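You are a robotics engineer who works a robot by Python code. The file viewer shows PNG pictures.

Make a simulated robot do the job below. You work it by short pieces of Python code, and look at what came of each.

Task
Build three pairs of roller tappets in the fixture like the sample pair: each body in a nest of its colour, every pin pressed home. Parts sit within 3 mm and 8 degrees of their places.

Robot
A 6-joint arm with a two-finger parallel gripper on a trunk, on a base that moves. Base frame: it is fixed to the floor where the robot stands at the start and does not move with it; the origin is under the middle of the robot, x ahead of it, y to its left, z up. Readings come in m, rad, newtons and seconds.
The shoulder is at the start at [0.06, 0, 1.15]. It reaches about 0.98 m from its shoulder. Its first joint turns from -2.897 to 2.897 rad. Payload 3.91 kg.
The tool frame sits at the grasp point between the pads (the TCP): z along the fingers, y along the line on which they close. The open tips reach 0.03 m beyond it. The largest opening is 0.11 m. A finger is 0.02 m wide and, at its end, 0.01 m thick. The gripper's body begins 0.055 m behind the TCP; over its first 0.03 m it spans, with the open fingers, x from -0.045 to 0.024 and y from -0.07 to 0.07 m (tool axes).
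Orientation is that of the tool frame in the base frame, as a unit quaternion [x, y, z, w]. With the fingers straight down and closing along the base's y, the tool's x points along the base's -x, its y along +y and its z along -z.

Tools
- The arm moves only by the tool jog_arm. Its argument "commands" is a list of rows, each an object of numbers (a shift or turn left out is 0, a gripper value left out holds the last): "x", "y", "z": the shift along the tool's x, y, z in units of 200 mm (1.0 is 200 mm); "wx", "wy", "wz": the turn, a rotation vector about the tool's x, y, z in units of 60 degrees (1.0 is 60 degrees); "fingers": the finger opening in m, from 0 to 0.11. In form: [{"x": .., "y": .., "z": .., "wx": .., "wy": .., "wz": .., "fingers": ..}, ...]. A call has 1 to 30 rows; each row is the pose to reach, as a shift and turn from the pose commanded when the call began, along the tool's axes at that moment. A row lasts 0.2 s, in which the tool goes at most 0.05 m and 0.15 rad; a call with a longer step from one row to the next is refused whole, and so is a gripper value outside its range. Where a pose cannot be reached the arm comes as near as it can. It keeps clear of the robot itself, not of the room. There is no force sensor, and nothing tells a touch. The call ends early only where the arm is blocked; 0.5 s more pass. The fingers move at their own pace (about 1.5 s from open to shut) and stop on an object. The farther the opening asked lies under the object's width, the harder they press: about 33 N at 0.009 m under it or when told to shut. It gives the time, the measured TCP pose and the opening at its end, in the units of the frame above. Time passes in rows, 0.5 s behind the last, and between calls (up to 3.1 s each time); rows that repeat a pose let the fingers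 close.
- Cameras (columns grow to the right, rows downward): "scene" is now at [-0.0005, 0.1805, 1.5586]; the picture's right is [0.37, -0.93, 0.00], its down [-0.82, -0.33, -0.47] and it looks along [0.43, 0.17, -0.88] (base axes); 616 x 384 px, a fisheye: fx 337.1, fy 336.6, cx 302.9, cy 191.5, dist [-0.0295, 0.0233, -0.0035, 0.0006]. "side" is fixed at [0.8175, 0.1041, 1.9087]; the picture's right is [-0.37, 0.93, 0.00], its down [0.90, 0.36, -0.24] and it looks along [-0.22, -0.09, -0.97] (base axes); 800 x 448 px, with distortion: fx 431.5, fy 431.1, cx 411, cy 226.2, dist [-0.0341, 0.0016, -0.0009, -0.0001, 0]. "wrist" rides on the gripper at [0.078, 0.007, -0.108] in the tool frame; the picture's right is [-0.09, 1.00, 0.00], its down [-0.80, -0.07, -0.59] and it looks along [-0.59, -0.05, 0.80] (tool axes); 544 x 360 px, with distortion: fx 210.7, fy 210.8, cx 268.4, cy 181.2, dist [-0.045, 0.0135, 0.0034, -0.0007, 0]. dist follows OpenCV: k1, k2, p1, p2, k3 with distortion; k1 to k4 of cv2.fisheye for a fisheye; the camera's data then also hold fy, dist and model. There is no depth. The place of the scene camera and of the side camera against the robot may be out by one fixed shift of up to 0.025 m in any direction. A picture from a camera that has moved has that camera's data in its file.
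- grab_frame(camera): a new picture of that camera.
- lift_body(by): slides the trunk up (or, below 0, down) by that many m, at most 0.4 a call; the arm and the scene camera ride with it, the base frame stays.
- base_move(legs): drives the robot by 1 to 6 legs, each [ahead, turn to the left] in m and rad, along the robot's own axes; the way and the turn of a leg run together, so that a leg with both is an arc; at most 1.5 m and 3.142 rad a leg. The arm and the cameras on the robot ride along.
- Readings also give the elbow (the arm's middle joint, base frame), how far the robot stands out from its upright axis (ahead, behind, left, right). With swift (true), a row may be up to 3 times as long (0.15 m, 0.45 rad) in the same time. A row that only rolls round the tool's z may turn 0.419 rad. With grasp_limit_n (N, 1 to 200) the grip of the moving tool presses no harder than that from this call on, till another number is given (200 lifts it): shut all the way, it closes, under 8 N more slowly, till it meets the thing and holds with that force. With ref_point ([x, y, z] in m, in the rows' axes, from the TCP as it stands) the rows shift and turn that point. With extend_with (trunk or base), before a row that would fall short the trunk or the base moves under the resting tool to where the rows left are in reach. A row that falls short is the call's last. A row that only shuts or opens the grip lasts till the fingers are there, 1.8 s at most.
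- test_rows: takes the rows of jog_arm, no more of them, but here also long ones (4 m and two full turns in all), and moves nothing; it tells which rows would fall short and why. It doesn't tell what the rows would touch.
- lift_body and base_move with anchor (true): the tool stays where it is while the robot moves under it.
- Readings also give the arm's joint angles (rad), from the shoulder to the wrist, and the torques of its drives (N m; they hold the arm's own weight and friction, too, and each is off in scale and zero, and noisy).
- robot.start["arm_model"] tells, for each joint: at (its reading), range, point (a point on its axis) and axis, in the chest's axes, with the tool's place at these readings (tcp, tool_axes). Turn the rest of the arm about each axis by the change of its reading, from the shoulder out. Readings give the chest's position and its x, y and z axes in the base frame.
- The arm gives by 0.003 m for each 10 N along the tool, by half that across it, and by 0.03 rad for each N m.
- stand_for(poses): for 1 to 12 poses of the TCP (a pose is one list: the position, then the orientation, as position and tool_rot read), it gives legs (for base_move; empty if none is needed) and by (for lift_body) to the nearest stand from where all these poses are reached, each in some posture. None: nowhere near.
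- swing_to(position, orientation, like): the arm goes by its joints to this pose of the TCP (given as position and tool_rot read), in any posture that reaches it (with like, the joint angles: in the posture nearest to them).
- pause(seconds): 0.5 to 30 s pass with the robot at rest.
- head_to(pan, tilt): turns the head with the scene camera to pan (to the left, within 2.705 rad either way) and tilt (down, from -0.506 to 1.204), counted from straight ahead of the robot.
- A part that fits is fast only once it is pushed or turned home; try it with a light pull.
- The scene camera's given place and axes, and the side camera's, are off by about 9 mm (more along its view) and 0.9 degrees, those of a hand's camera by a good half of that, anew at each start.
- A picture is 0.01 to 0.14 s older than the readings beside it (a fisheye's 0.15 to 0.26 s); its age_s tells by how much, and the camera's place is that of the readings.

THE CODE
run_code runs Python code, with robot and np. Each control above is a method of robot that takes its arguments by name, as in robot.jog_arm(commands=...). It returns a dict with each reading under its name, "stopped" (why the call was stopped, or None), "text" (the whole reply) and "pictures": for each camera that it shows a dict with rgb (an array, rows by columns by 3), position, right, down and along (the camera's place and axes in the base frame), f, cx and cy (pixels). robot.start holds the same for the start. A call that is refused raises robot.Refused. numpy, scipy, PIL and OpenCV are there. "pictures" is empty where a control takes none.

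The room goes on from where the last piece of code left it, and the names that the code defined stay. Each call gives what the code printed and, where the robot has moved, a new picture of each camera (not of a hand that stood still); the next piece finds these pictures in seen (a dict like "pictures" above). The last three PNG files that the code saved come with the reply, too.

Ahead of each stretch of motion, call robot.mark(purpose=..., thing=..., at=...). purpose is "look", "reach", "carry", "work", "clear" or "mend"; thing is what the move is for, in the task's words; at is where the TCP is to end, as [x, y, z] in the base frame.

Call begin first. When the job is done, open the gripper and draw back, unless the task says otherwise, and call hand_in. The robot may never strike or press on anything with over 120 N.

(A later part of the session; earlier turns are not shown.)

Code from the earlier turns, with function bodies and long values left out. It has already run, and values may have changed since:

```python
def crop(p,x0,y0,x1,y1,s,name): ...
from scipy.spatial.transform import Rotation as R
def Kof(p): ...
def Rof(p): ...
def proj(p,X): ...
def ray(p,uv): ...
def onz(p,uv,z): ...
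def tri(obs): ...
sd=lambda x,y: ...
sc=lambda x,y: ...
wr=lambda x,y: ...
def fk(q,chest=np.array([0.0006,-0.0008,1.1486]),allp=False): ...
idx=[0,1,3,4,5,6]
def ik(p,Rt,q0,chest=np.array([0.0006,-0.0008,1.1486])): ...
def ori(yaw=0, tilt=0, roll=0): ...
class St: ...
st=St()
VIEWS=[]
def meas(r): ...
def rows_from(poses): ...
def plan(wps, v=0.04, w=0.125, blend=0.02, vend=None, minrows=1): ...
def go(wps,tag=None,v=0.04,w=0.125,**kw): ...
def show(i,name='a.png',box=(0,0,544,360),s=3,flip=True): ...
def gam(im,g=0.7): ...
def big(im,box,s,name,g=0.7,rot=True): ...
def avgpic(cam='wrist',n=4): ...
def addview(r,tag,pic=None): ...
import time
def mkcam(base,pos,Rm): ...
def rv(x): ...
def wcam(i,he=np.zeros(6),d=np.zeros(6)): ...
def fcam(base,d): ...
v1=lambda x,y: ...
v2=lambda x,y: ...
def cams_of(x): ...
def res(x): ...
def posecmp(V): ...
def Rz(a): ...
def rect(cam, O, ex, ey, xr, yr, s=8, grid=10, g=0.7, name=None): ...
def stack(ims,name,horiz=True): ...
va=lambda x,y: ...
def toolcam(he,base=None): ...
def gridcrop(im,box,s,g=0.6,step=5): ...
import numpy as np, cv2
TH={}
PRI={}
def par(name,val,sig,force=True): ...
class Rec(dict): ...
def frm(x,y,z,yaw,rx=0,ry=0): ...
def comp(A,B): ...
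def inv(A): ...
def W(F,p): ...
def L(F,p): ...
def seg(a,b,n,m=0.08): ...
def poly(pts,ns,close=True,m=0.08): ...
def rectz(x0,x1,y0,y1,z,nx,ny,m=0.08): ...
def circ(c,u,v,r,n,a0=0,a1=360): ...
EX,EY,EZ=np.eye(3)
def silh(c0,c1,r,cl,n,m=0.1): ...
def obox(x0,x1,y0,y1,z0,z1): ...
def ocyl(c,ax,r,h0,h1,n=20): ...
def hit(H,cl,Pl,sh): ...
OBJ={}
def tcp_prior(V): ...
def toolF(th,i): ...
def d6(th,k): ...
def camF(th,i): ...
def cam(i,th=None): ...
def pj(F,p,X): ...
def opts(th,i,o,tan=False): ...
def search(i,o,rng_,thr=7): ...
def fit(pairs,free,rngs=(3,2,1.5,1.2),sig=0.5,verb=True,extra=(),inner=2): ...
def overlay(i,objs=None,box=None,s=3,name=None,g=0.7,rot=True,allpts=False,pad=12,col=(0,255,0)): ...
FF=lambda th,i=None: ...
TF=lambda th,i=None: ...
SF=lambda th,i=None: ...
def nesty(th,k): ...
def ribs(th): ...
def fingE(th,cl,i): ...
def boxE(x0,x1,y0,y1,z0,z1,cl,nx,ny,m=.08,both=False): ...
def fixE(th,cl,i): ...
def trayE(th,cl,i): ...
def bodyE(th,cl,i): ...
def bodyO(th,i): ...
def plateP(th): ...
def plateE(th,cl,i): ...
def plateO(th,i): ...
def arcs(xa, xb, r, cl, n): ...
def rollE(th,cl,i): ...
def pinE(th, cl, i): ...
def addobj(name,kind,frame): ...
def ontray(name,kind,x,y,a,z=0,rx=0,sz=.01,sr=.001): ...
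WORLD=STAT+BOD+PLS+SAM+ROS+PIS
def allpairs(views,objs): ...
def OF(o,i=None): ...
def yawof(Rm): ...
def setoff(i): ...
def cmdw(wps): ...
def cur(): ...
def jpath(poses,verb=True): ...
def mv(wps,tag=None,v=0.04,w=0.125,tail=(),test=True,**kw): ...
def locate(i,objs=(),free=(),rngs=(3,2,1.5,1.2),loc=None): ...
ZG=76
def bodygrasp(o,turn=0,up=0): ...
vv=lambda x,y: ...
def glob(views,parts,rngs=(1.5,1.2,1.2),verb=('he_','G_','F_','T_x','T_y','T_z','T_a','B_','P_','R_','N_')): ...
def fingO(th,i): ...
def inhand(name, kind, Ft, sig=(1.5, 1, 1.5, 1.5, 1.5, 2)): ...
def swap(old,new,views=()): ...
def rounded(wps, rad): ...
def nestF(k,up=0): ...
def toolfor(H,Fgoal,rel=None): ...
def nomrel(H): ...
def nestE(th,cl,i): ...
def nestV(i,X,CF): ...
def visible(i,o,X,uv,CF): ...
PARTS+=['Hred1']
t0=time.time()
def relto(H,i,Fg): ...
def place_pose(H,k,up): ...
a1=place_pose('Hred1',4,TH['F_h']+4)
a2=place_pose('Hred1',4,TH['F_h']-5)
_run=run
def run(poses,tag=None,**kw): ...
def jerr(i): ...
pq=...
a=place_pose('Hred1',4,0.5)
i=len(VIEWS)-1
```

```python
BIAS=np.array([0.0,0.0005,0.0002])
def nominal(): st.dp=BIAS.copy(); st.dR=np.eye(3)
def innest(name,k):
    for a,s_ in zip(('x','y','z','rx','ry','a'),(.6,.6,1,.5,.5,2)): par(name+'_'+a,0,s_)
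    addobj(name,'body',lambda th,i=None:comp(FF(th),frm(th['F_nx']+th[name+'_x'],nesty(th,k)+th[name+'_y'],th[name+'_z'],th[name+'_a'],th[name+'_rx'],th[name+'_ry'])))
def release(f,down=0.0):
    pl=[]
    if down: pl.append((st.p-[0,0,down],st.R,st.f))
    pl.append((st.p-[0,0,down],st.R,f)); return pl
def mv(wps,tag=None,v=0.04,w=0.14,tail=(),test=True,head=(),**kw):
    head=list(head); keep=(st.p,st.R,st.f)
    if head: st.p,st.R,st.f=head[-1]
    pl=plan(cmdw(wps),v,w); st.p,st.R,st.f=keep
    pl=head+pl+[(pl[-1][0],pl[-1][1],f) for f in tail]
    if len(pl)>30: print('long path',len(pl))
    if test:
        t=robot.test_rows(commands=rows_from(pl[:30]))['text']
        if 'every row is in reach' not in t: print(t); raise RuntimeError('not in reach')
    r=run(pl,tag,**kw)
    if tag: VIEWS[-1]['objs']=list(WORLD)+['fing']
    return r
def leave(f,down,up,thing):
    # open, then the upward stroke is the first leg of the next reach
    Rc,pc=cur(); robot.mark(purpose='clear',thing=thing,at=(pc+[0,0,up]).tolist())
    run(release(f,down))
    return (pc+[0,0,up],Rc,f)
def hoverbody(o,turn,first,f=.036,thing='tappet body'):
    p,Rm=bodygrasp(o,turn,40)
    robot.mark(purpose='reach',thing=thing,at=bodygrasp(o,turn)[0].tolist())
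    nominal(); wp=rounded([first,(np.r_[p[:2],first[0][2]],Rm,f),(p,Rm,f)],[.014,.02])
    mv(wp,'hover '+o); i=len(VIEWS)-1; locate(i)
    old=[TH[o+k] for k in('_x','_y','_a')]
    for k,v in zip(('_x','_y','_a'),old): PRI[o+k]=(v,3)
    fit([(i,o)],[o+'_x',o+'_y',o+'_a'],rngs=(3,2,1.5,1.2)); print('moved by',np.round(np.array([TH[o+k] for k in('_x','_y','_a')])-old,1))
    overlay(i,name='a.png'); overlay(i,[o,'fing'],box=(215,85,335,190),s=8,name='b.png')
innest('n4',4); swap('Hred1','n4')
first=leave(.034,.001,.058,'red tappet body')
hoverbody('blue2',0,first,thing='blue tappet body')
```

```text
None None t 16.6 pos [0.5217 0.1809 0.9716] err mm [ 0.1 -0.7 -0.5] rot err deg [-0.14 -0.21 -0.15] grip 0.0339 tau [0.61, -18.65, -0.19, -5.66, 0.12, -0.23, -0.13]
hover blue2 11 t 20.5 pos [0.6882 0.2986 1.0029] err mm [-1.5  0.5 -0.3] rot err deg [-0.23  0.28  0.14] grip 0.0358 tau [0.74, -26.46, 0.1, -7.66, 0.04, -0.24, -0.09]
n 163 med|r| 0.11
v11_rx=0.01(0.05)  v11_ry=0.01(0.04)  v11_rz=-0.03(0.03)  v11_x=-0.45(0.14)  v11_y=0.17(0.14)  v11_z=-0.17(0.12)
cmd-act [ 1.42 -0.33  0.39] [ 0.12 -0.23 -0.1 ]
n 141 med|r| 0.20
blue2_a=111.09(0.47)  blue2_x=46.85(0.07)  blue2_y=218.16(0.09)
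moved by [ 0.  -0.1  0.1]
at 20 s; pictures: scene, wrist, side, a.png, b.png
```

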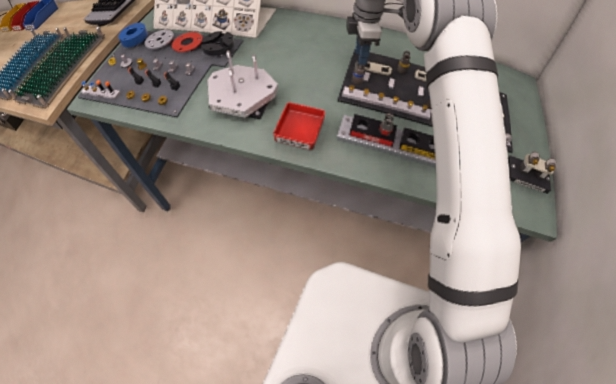

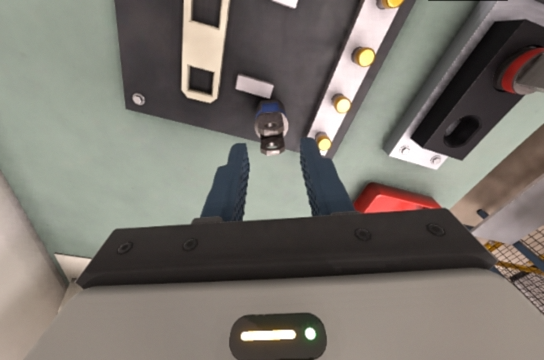

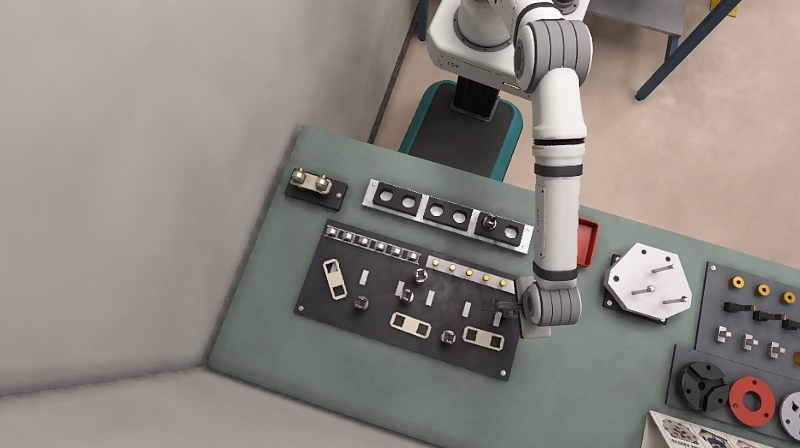

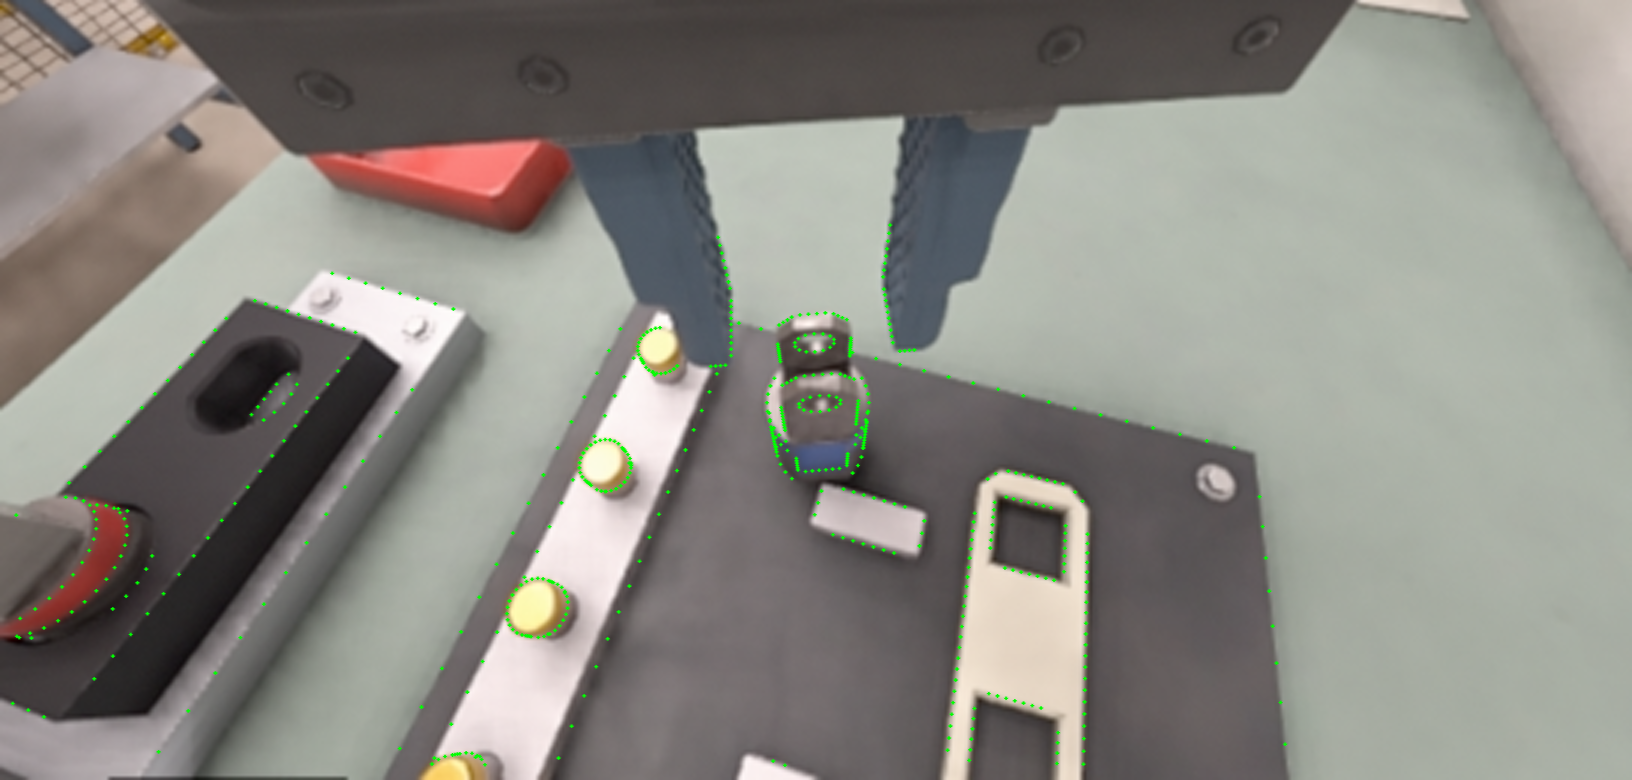

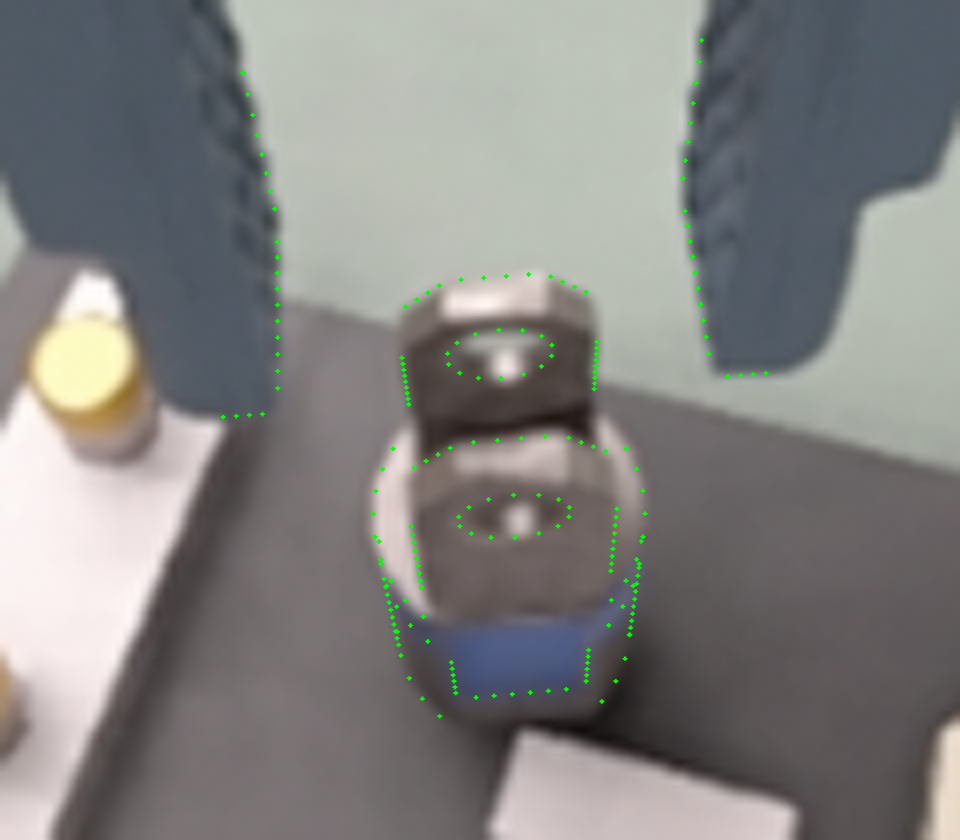

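```python
def grid(x,y,z): return np.array(np.meshgrid(x,y,z)).reshape(3,-1).T
def handpts(f):
    g=f*500+1; ls=np.linspace
    A=[grid(ls(-10,10,5),s*ls(g,g+10,3),ls(2,30,8)) for s in(-1,1)]+[grid(ls(-10,10,3),s*ls(g,g+15,3),ls(-55,2,10)) for s in(-1,1)]
    A+=[grid(ls(-45,24,8),ls(-70,70,15),[-55,-70,-85]),grid(ls(55,100,5),ls(-20,35,5),[-90,-110,-130]),grid([-45,0,45],[-45,0,45],[-100,-140,-180])]
    return np.vstack(A)
def heldpts(H):
    k=OBJ[H]['kind']; a=np.linspace(0,2*np.pi,16,endpoint=False)
    if k=='body': Pl=np.vstack([np.c_[15*np.cos(a),15*np.sin(a),np.full(16,z)] for z in(0,10,20,30,40)])
    if k=='plate': Pl=grid(np.linspace(-17,17,5),np.linspace(-46,46,12),[0,7])
    if k=='roll': Pl=np.vstack([np.c_[np.full(16,x),13*np.cos(a),13*np.sin(a)] for x in(-5.5,5.5)])
    if k=='pin': Pl=np.vstack([np.c_[np.full(16,x),r*np.cos(a),r*np.sin(a)] for x,r in((-8,6.7),(0,6.7),(12,4.5),(24,4.5))])
    return W(OBJ[H]['rel'](TH),Pl)*1e3
def clear(poses,held=None,ignore=(),f=None,show=4):
    out={}; prev=(st.p,st.R,st.f); n=len(VIEWS)-1
    obs=[(o,OF(o),OBJ[o]['occ'](TH,n)) for o in WORLD if o not in ignore and not o.startswith('H')]+[('table',(np.eye(3),np.zeros(3)),[obox(400,1100,-350,1000,800,TH['T_z']-6)]),('trayfloor',TF(TH),[obox(-41,195,-256,256,-6,0)])]
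    for j,(p,Rm,ff) in enumerate(poses):
        for t in(.5,1):
            pp=prev[0]*(1-t)+p*t-st.dp; Rr=Rm if t==1 else prev[1]@R.from_rotvec(R.from_matrix(prev[1].T@Rm).as_rotvec()*.5).as_matrix()
            for nm,Pl in (('hand',handpts(f if f is not None else ff)),)+((('held',heldpts(held)),) if held else ()):
                Xw=W((Rr,pp),Pl)
                for o,F,Hs in obs:
                    Q=L(F,Xw)
                    for Hh in Hs:
                        d=(Q@Hh[:,:3].T-Hh[:,3]).max(1).min()
                        if d<out.get((nm,o),(1e9,))[0]: out[(nm,o)]=(round(float(d),1),j)
        prev=(p,Rm,ff)
    print('clear',len(poses),sorted(out.items(),key=lambda a:a[1])[:show]); return out
def gripbody(o,turn,f=.036):
    p,Rm=bodygrasp(o,turn); st.dp=(st.dp+BIAS)/2; st.dR=np.eye(3)
    mv([(p,Rm,f)],'grip '+o,v=.025,tail=[0.0]); i=len(VIEWS)-1; locate(i)
    H='H'+o; Ft=comp(inv(toolF(TH,i)),OF(o)); print('body in tool, if unmoved',L(toolF(TH,i),W(OF(o),[0,0,ZG])))
    l=Ft[1].copy(); l[0]=L(toolF(TH,i),W(OF(o),[0,0,ZG]))[0]/1e3; l[1]=0
    inhand(H,'body',(ori(turn).T,l),(.7,.7,.5,.3,.3,1)); swap(o,H,[i]); fit([(i,H)],[H+'_*'],rngs=(2,1.5,1.2)); return H
def carrybody(H,k,lift,thing):
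    Rc,pc=cur(); nominal(); ph,Rh=toolfor(H,nestF(k,TH['F_h']+8)); zc=(TH['T_z']+ZG+lift)/1e3
    wp=rounded([(np.r_[pc[:2],zc],Rc,0),(np.r_[ph[:2],max(zc-.008,ph[2]+.018)],Rh,0),(ph,Rh,0,.02)],[.02,.02])
    c=clear(plan(cmdw(wp),.04,.14)[2:],H,f=.02)
    if min(v[0] for v in c.values())<5: raise RuntimeError('too near')
    robot.mark(purpose='carry',thing=thing,at=toolfor(H,nestF(k))[0].tolist())
    mv(wp,'hover nest%d'%k); i=len(VIEWS)-1; locate(i); fit([(i-1,H),(i,H)],[H+'_*'],rngs=(2,1.5,1.2)); print(relto(H,i,nestF(k)))
    overlay(i,name='a.png'); overlay(i,[H,'fing','nest'],box=(170,60,390,200),s=7,name='b.png')
H=gripbody('blue2',0)
carrybody(H,1,70,'blue tappet body')
```

```text
grip blue2 12 t 22.1 pos [0.6907 0.2993 0.962 ] err mm [ 0.3  1.7 -1.3] rot err deg [-0.23  0.28 -0.15] grip 0.0196 tau [0.7, -26.92, -0.36, -8.47, 0.07, -0.27, -0.1]
n 134 med|r| 0.10
v12_rx=-0.01(0.05)  v12_ry=-0.01(0.04)  v12_rz=-0.03(0.03)  v12_x=-0.18(0.11)  v12_y=-0.07(0.11)  v12_z=0.12(0.09)
cmd-act [ 0.32 -1.35  1.08] [ 0.12 -0.23  0.12]
body in tool, if unmoved [ 1.1194  0.9823 -0.7764]
n 110 med|r| 0.25
Hblue2_a=-0.26(0.63)  Hblue2_rx=0.00(0.19)  Hblue2_ry=-0.02(0.23)  Hblue2_x=0.13(0.31)  Hblue2_y=-0.11(0.19)  Hblue2_z=-0.17(0.38)
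clear 16 [(('held', 'fix'), (8.0, 15)), (('held', 'tray'), (25.6, 0)), (('held', 'pi5'), (34.7, 0)), (('held', 'trayfloor'), (35.3, 0))]
hover nest1 13 t 26.1 pos [ 0.5378 -0.0116  1.0042] err mm [-1.8 -0.2 -0.5] rot err deg [ 0.23 -0.01  0.04] grip 0.0196 tau [0.11, -18.7, 0.08, -6.65, -0.03, -0.1, -0.07]
n 387 med|r| 0.12
v13_rx=0.01(0.02)  v13_ry=-0.02(0.04)  v13_rz=-0.06(0.02)  v13_x=0.59(0.09)  v13_y=-0.14(0.10)  v13_z=-0.20(0.10)
cmd-act [1.91 1.47 0.17] [-0.19  0.    0.09]
n 236 med|r| 0.24
Hblue2_a=-0.26(0.39)  Hblue2_rx=0.02(0.12)  Hblue2_ry=0.09(0.18)  Hblue2_x=-0.23(0.21)  Hblue2_y=0.02(0.10)  Hblue2_z=0.16(0.32)
(array([-2.32, -0.41, 32.12]), array([ 0.21,  0.09, -0.09]))
at 26 s; pictures: scene, wrist, side, a.png, b.png
```

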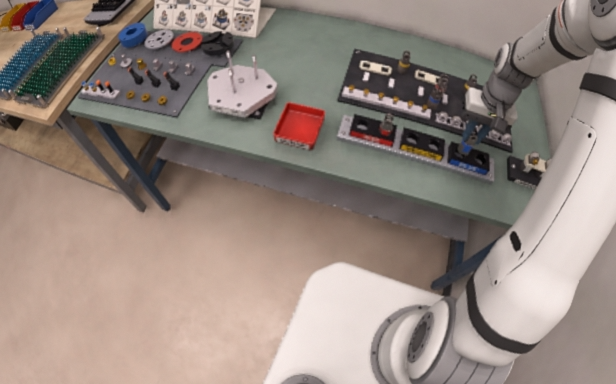

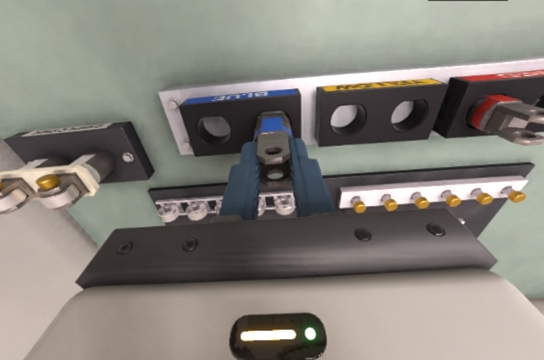

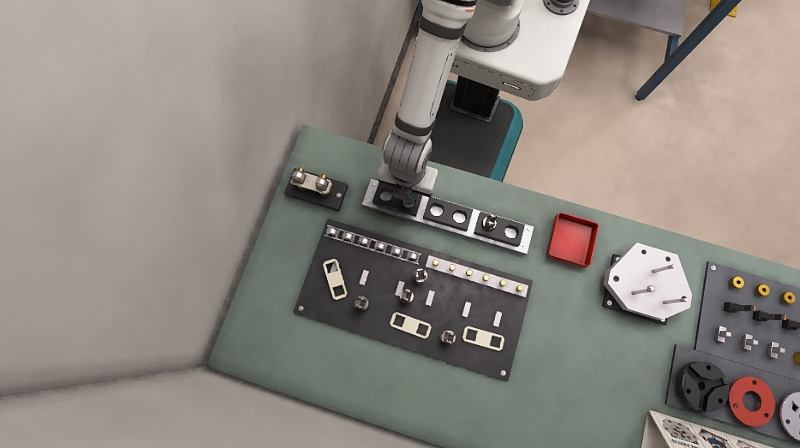

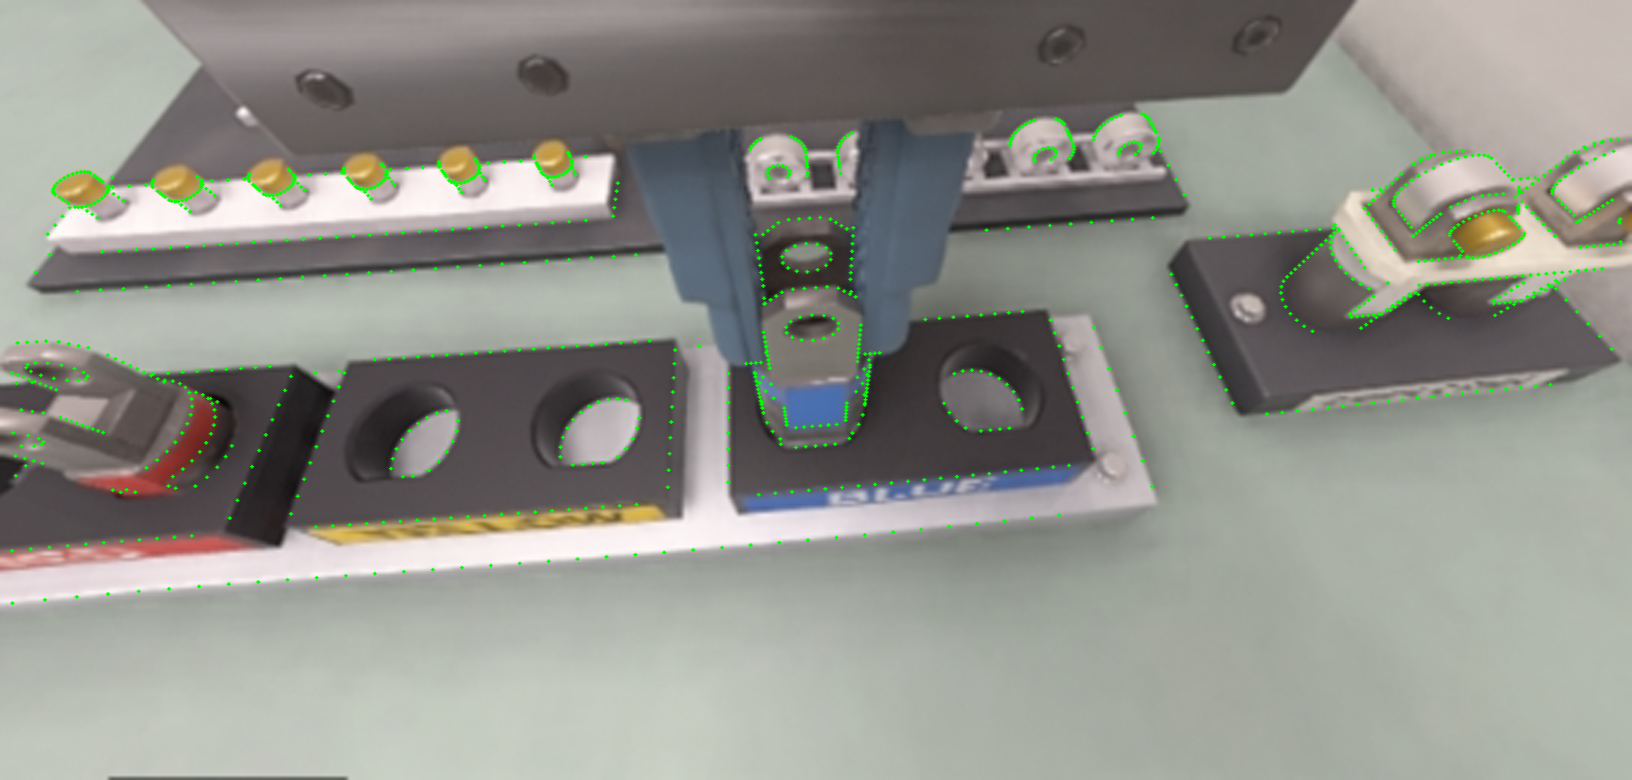

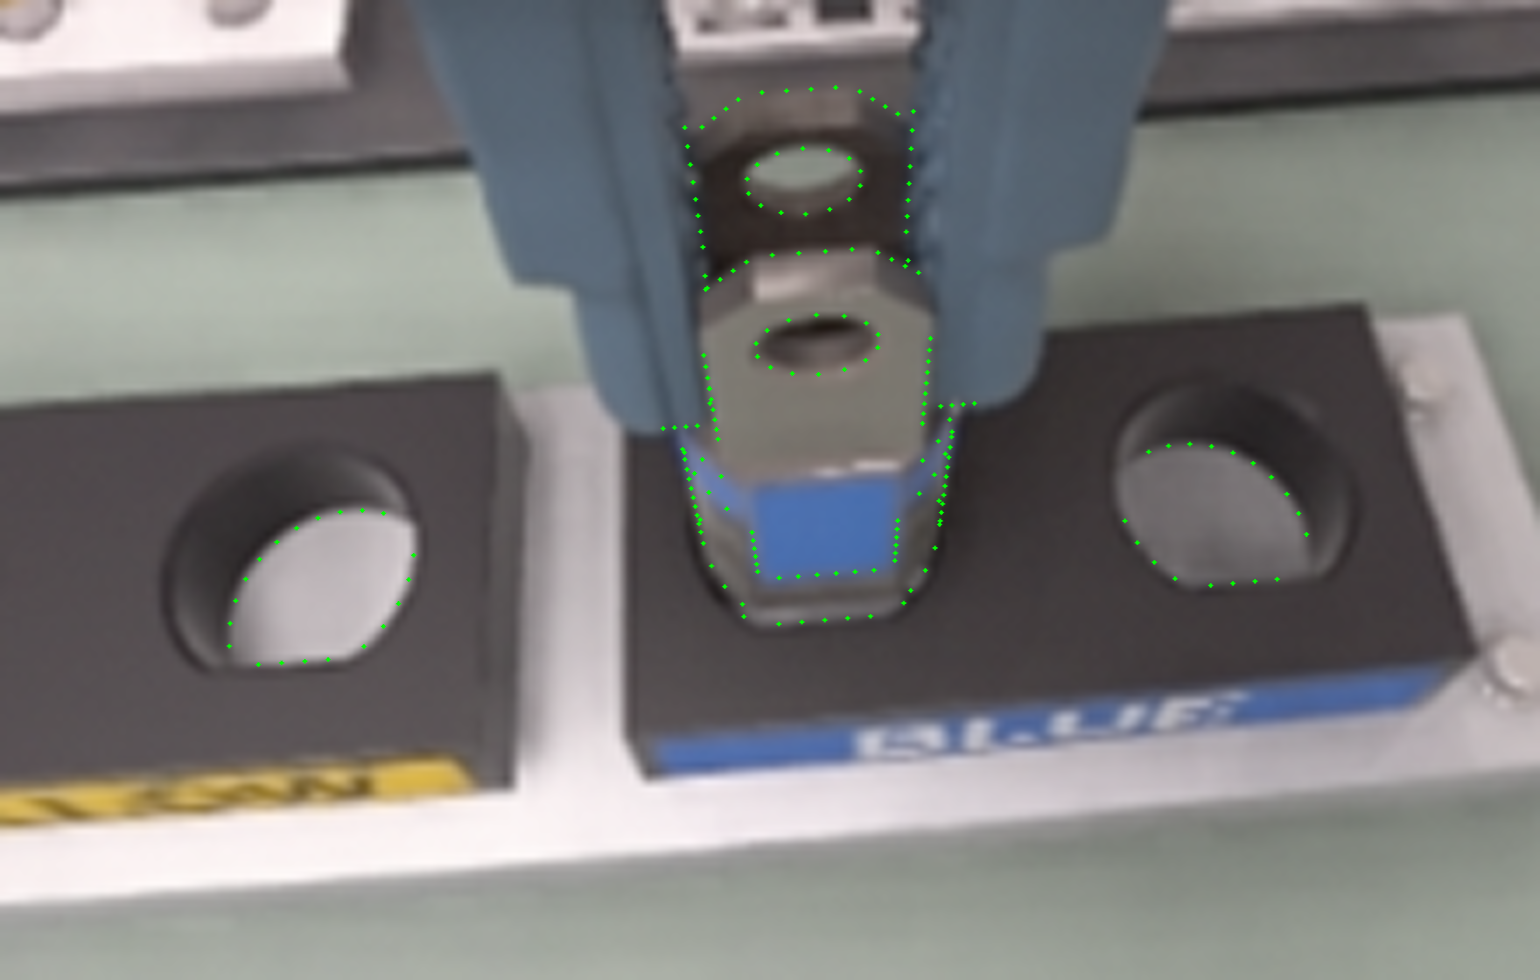

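```python
fit([(11,'n4'),(13,'n4')],['n4_*'],rngs=(2,1.5,1.2))
stack([overlay(13,['n4'],box=(455,80,544,160),s=12)],'a.png')
big(VIEWS[13]['pic']['rgb'],(455,80,544,160),14,'b.png')
big(VIEWS[1]['pic']['rgb'],(480,65,544,135),16,'c.png')
```

```text
n 128 med|r| 0.24
n4_a=0.27(0.40)  n4_rx=-0.22(0.34)  n4_ry=-0.25(0.24)  n4_x=-0.12(0.23)  n4_y=0.03(0.25)  n4_z=-0.15(0.16)
at 26 s; pictures: a.png, b.png, c.png
```

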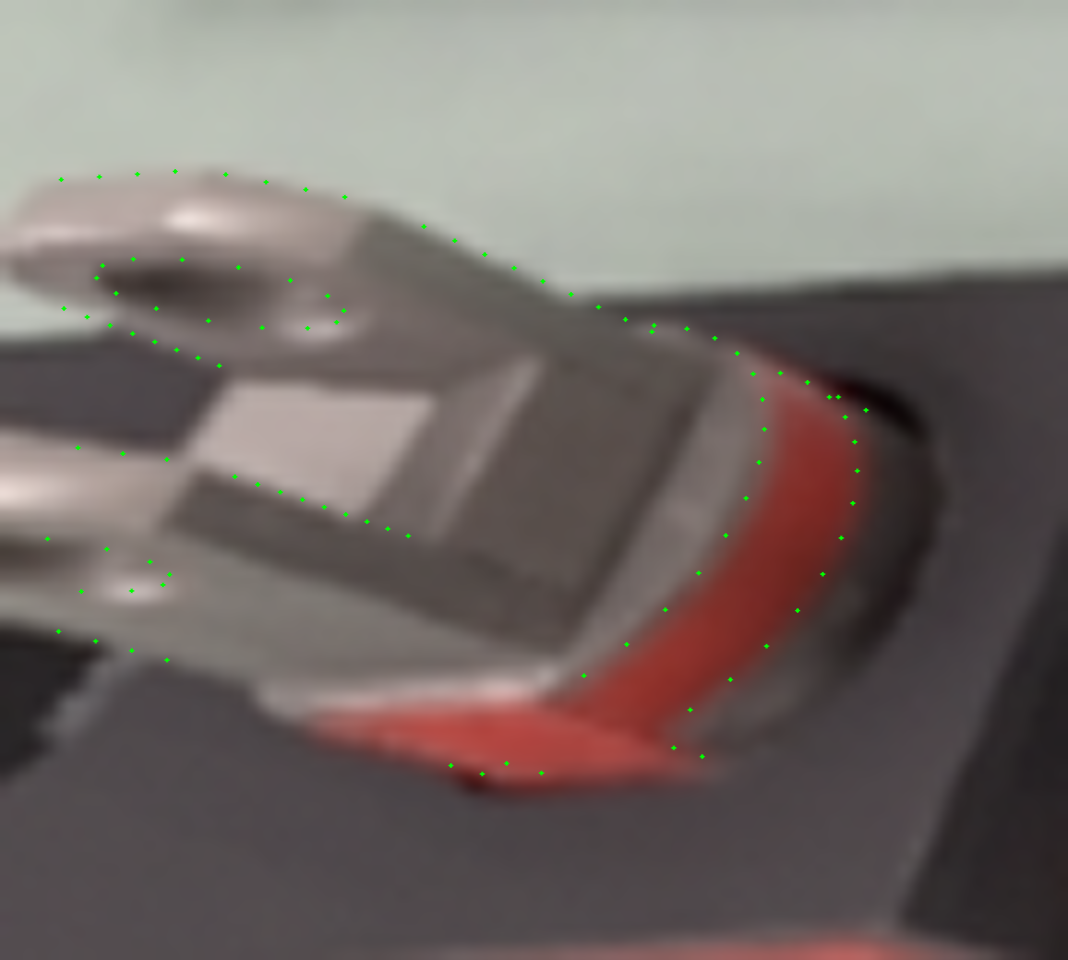

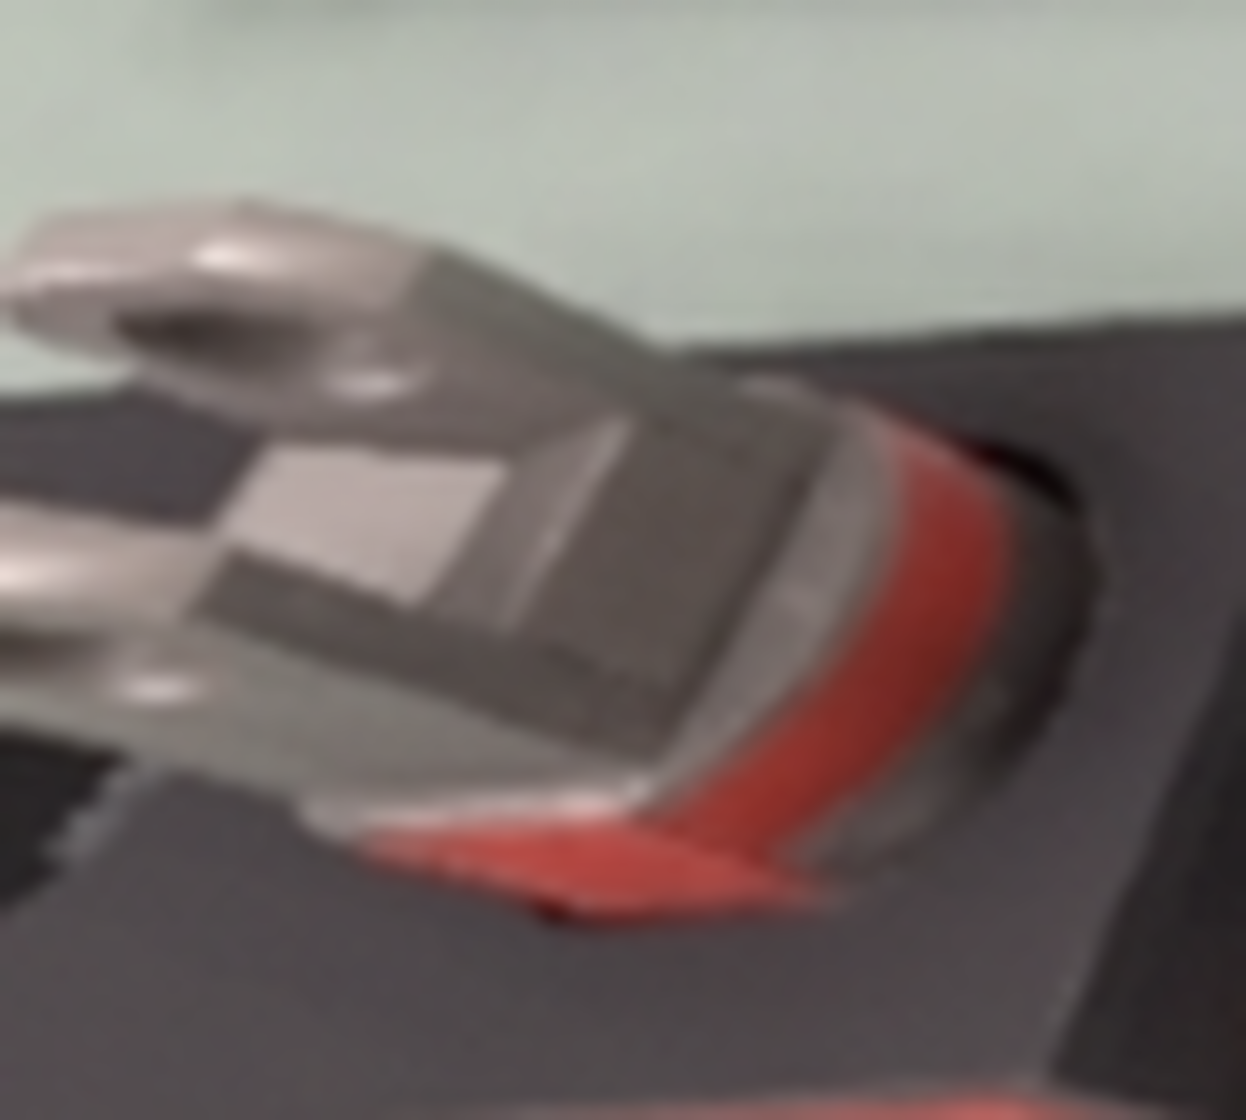

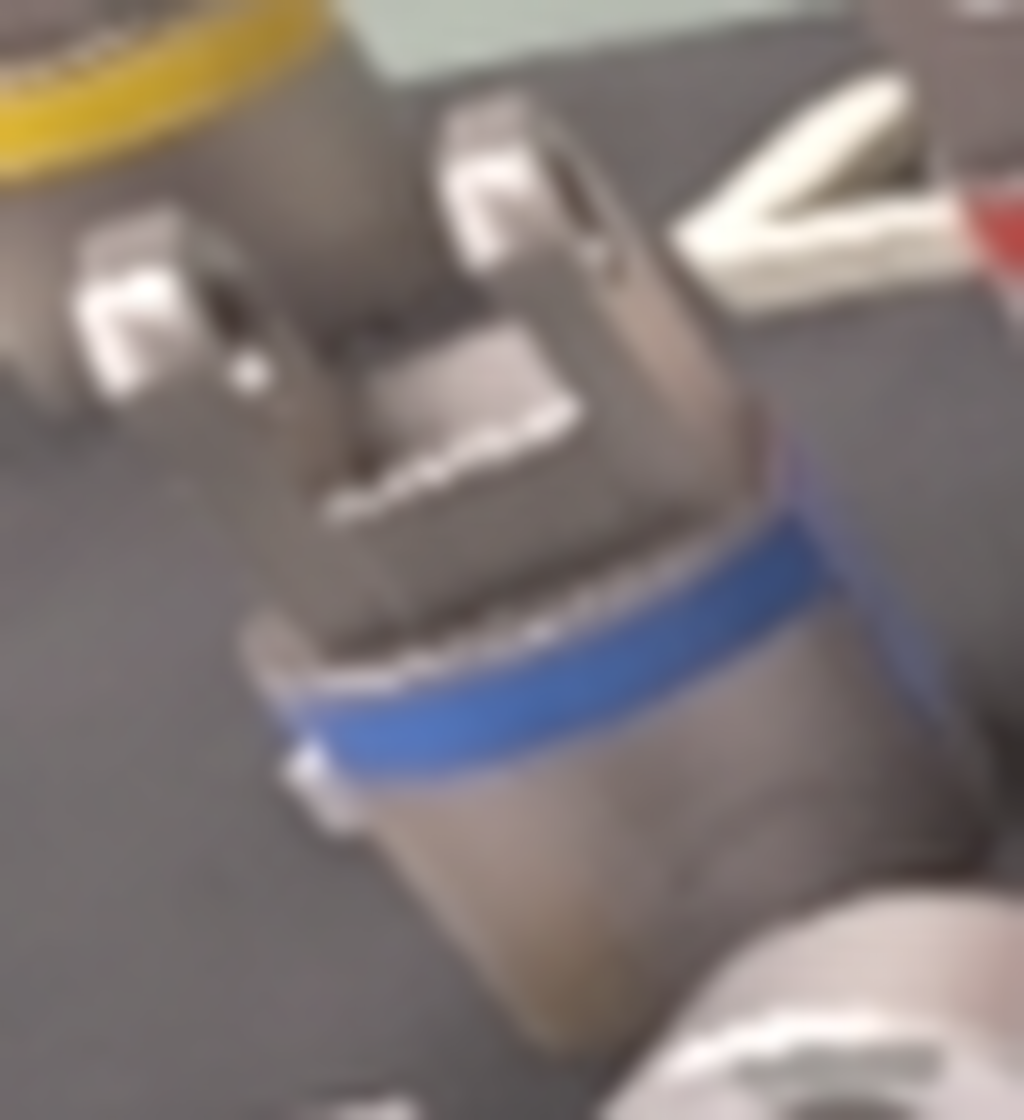

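```python
def blend(k=.35): st.dp=BIAS+(st.dp-BIAS)*k; st.dR=R.from_rotvec(R.from_matrix(st.dR).as_rotvec()*k).as_matrix()
def seatbody(H,k):
    blend(); a1=place_pose(H,k,TH['F_h']+3.5); a2=place_pose(H,k,TH['F_h']-4); a3=place_pose(H,k,-0.3)
    mv([(a1[0],a1[1],0,.004),(a2[0],a2[1],0,.005),(a3[0],a3[1],0,.01)],'seat nest%d'%k)
    i=len(VIEWS)-1; locate(i); print('by grip',relto(H,i,nestF(k)))
    innest('n%d'%k,k); swap(H,'n%d'%k,[i]); fit([(i,'n%d'%k)],['n%d_*'%k],rngs=(2,1.5,1.2))
    overlay(i,['n%d'%k,'fing','nest'],box=(170,60,390,200),s=6,name='c.png')
    return relto(H,i,nestF(k))[0][2]
z=seatbody(H,1)
if z<1.5:
    first=leave(.034,0,.058,'blue tappet body')
    hoverbody('blue1',0,first,thing='blue tappet body')
```

```text
seat nest1 14 t 27.7 pos [ 0.5388 -0.0111  0.9726] err mm [-1.7  0.1  0.3] rot err deg [ 0.21 -0.14 -0.11] grip 0.0196 tau [0.22, -18.38, 0.14, -5.27, 0.0, 0.33, -0.08]
n 332 med|r| 0.13
v14_rx=-0.01(0.03)  v14_ry=-0.03(0.04)  v14_rz=0.03(0.02)  v14_x=0.92(0.08)  v14_y=-0.30(0.09)  v14_z=0.20(0.09)
cmd-act [ 1.12  0.93 -1.12] [-0.26  0.11  0.04]
by grip (array([-0.29,  0.19,  1.  ]), array([ 0.18, -0.13, -0.  ]))
n 90 med|r| 0.18
n1_a=-0.03(0.52)  n1_rx=0.05(0.25)  n1_ry=0.05(0.31)  n1_x=-0.21(0.39)  n1_y=0.04(0.25)  n1_z=0.45(0.46)
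None None t 28.5 pos [ 0.5385 -0.0111  0.9744] err mm [-2.   0.1  2.1] rot err deg [ 0.21 -0.14 -0.11] grip 0.0335 tau [0.68, -17.05, -0.06, -5.86, -0.04, -0.09, -0.08]
hover blue1 15 t 32.5 pos [0.6898 0.0799 1.0035] err mm [-2.1 -0.1  0.3] rot err deg [-0.05  0.16  0.03] grip 0.036 tau [0.8, -23.43, 0.01, -7.54, 0.08, -0.26, -0.05]
n 239 med|r| 0.15
v15_rx=0.02(0.04)  v15_ry=0.01(0.04)  v15_rz=-0.03(0.03)  v15_x=-0.21(0.14)  v15_y=-0.24(0.12)  v15_z=0.20(0.09)
cmd-act [2.9  0.39 0.07] [ 0.06 -0.12 -0.03]
n 141 med|r| 0.21
blue1_a=118.43(0.47)  blue1_x=29.82(0.07)  blue1_y=1.08(0.09)
moved by [-0.1  0.3  0.4]
at 33 s; pictures: scene, wrist, side, c.png, a.png, b.png
```

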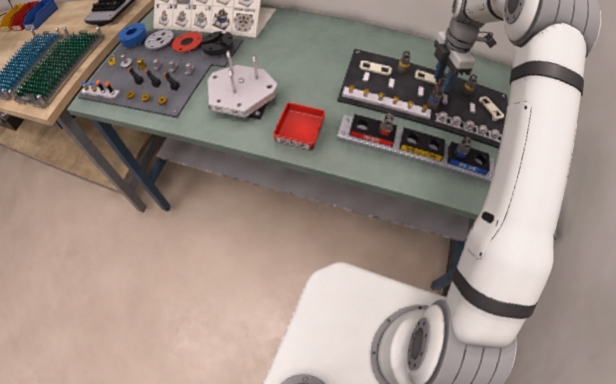

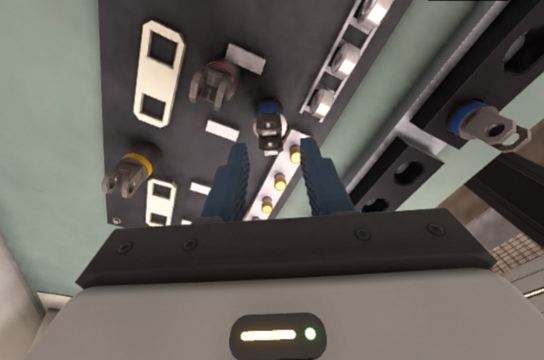

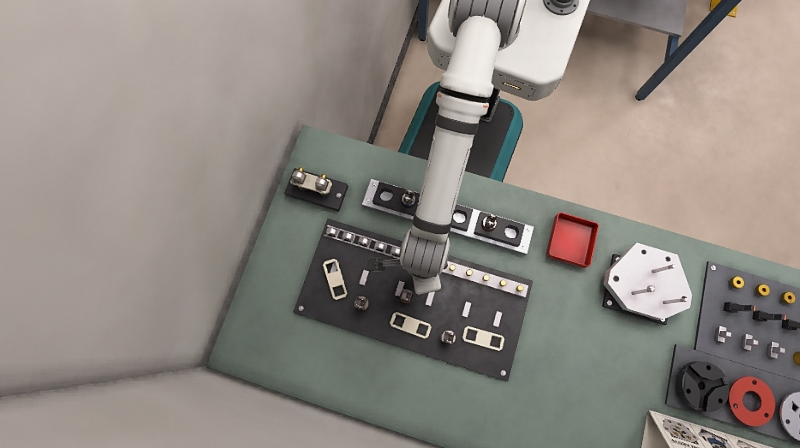

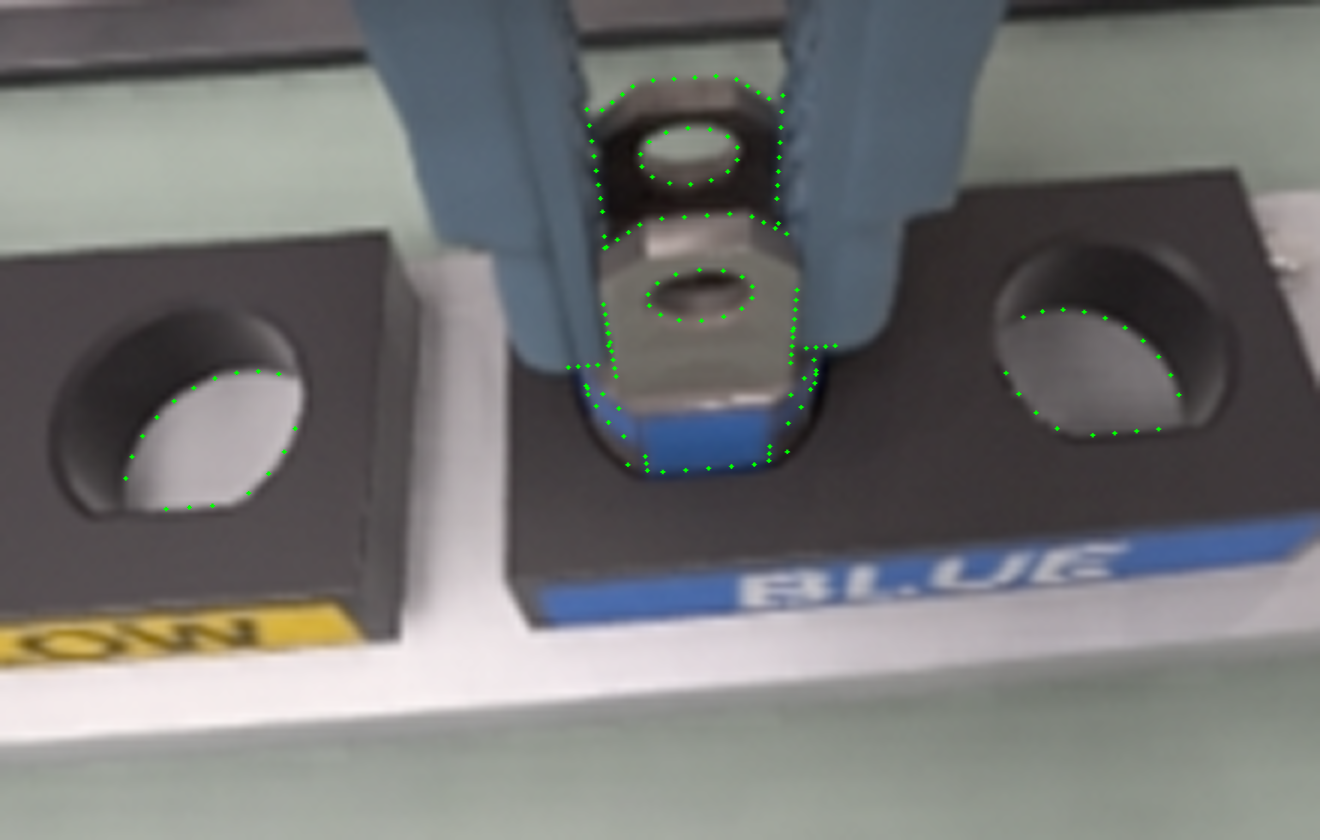

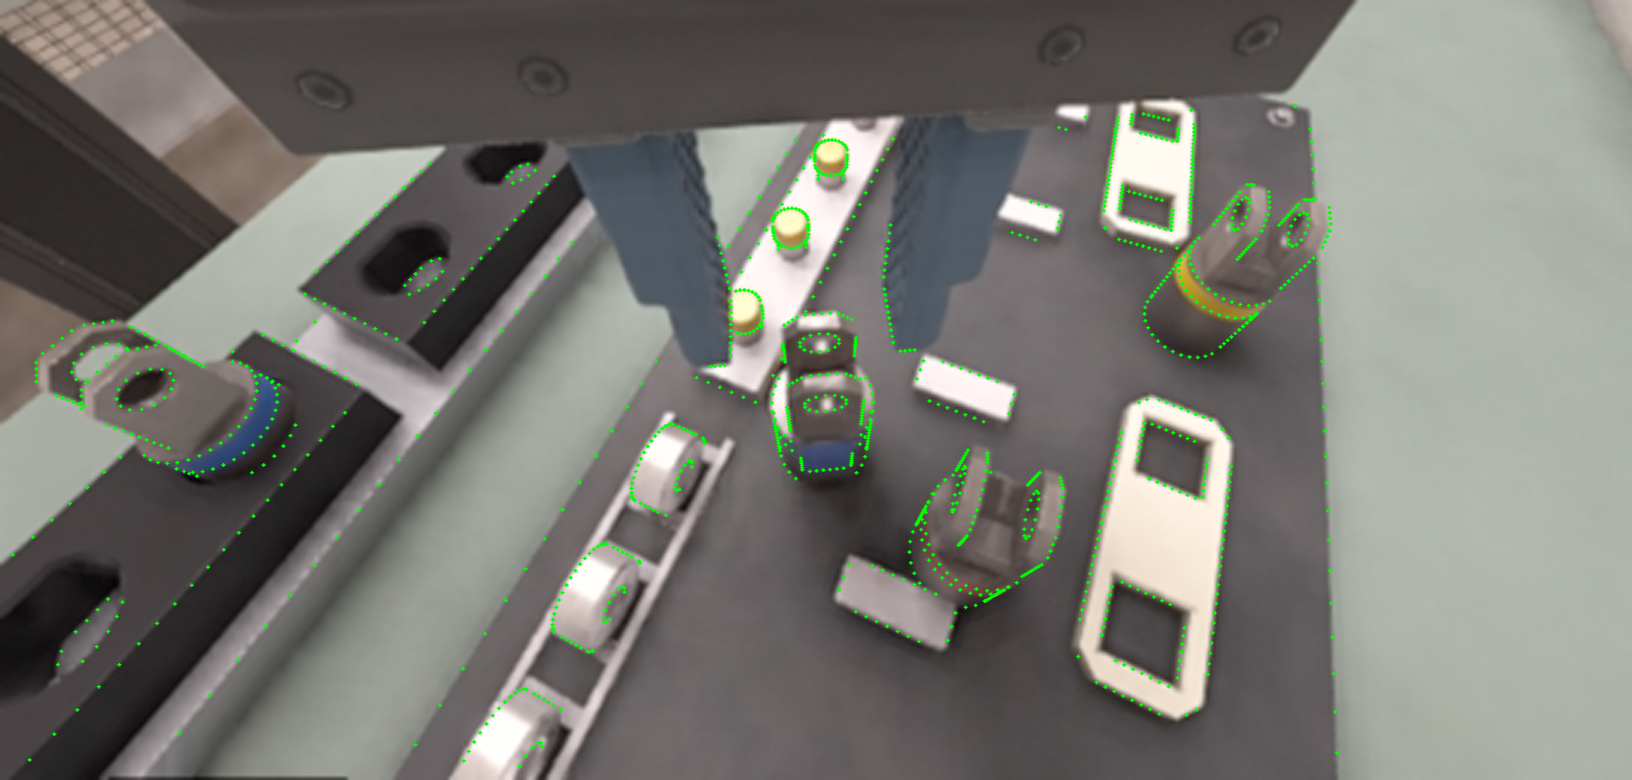

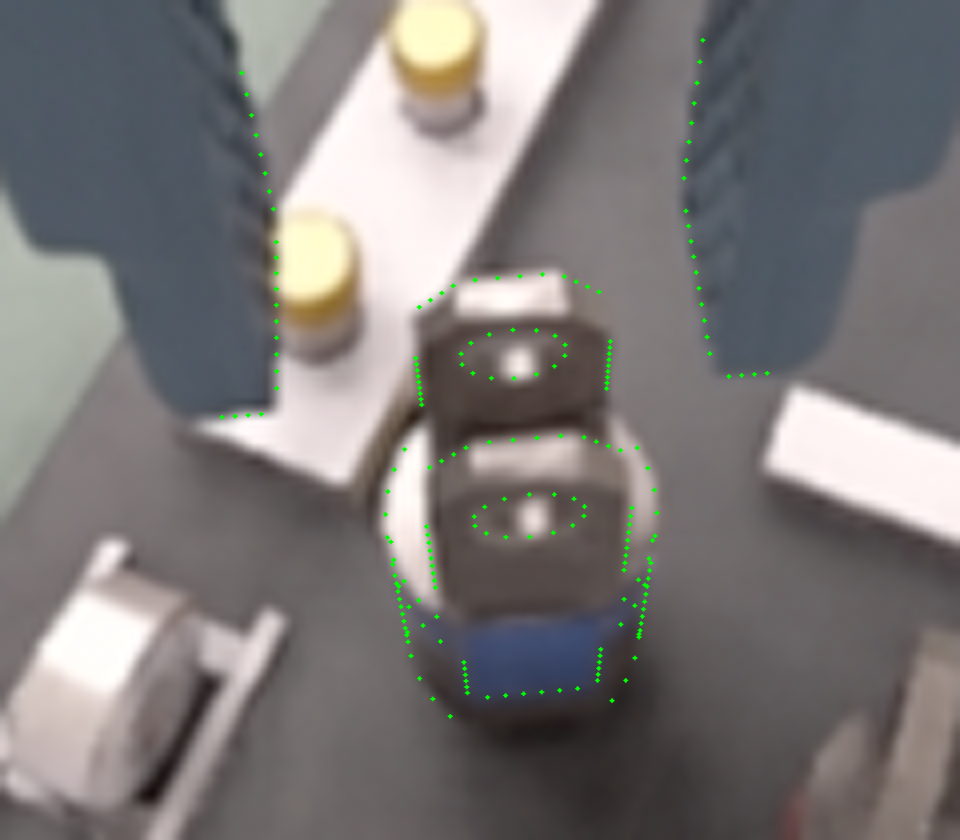

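```python
BIAS=np.array([.0012,.0004,.0002])
fit([(15,'n1'),(14,'n1')],['n1_*'],rngs=(2,1.5,1.2))
H=gripbody('blue1',0)
carrybody(H,0,70,'blue tappet body')
```

```text
n 205 med|r| 0.22
n1_a=0.05(0.31)  n1_rx=-0.05(0.18)  n1_ry=0.03(0.24)  n1_x=-0.01(0.29)  n1_y=-0.01(0.17)  n1_z=0.18(0.07)
grip blue1 16 t 34.2 pos [0.6927 0.0796 0.9608] err mm [-1.2 -0.6 -2.4] rot err deg [-0.1   0.05  0.07] grip 0.0201 tau [0.8, -24.33, 0.06, -6.72, 0.01, -0.17, -0.07]
n 156 med|r| 0.14
v16_rx=-0.01(0.04)  v16_ry=-0.00(0.04)  v16_rz=-0.03(0.03)  v16_x=0.16(0.12)  v16_y=-0.51(0.09)  v16_z=0.30(0.08)
cmd-act [1.99 1.24 2.14] [ 0.05 -0.07 -0.04]
body in tool, if unmoved [-0.7347 -0.4129 -2.0008]
n 103 med|r| 0.22
Hblue1_a=-0.38(0.58)  Hblue1_rx=0.05(0.19)  Hblue1_ry=0.02(0.24)  Hblue1_x=0.14(0.36)  Hblue1_y=-0.09(0.19)  Hblue1_z=-0.18(0.40)
clear 17 [(('held', 'fix'), (8.0, 16)), (('held', 'n1'), (11.1, 12)), (('held', 'ro0'), (18.4, 0)), (('hand', 'red2'), (22.3, 0))]
hover nest0 17 t 38.5 pos [ 0.5427 -0.0695  1.0034] err mm [-1.2 -2.  -0.1] rot err deg [-0.19  0.01  0.15] grip 0.02 tau [0.33, -18.51, 0.04, -6.93, 0.05, -0.13, -0.13]
n 343 med|r| 0.13
v17_rx=0.06(0.02)  v17_ry=-0.00(0.04)  v17_rz=-0.06(0.02)  v17_x=0.22(0.10)  v17_y=0.31(0.10)  v17_z=0.26(0.10)
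cmd-act [ 0.91  2.62 -0.87] [ 0.05  0.01 -0.  ]
n 212 med|r| 0.21
Hblue1_a=-0.49(0.40)  Hblue1_rx=0.07(0.12)  Hblue1_ry=0.07(0.20)  Hblue1_x=-0.10(0.25)  Hblue1_y=-0.06(0.10)  Hblue1_z=-0.01(0.35)
(array([-0.13, -2.28, 33.  ]), array([-0.03,  0.05, -0.11]))
at 38 s; pictures: scene, wrist, side, a.png, b.png
```

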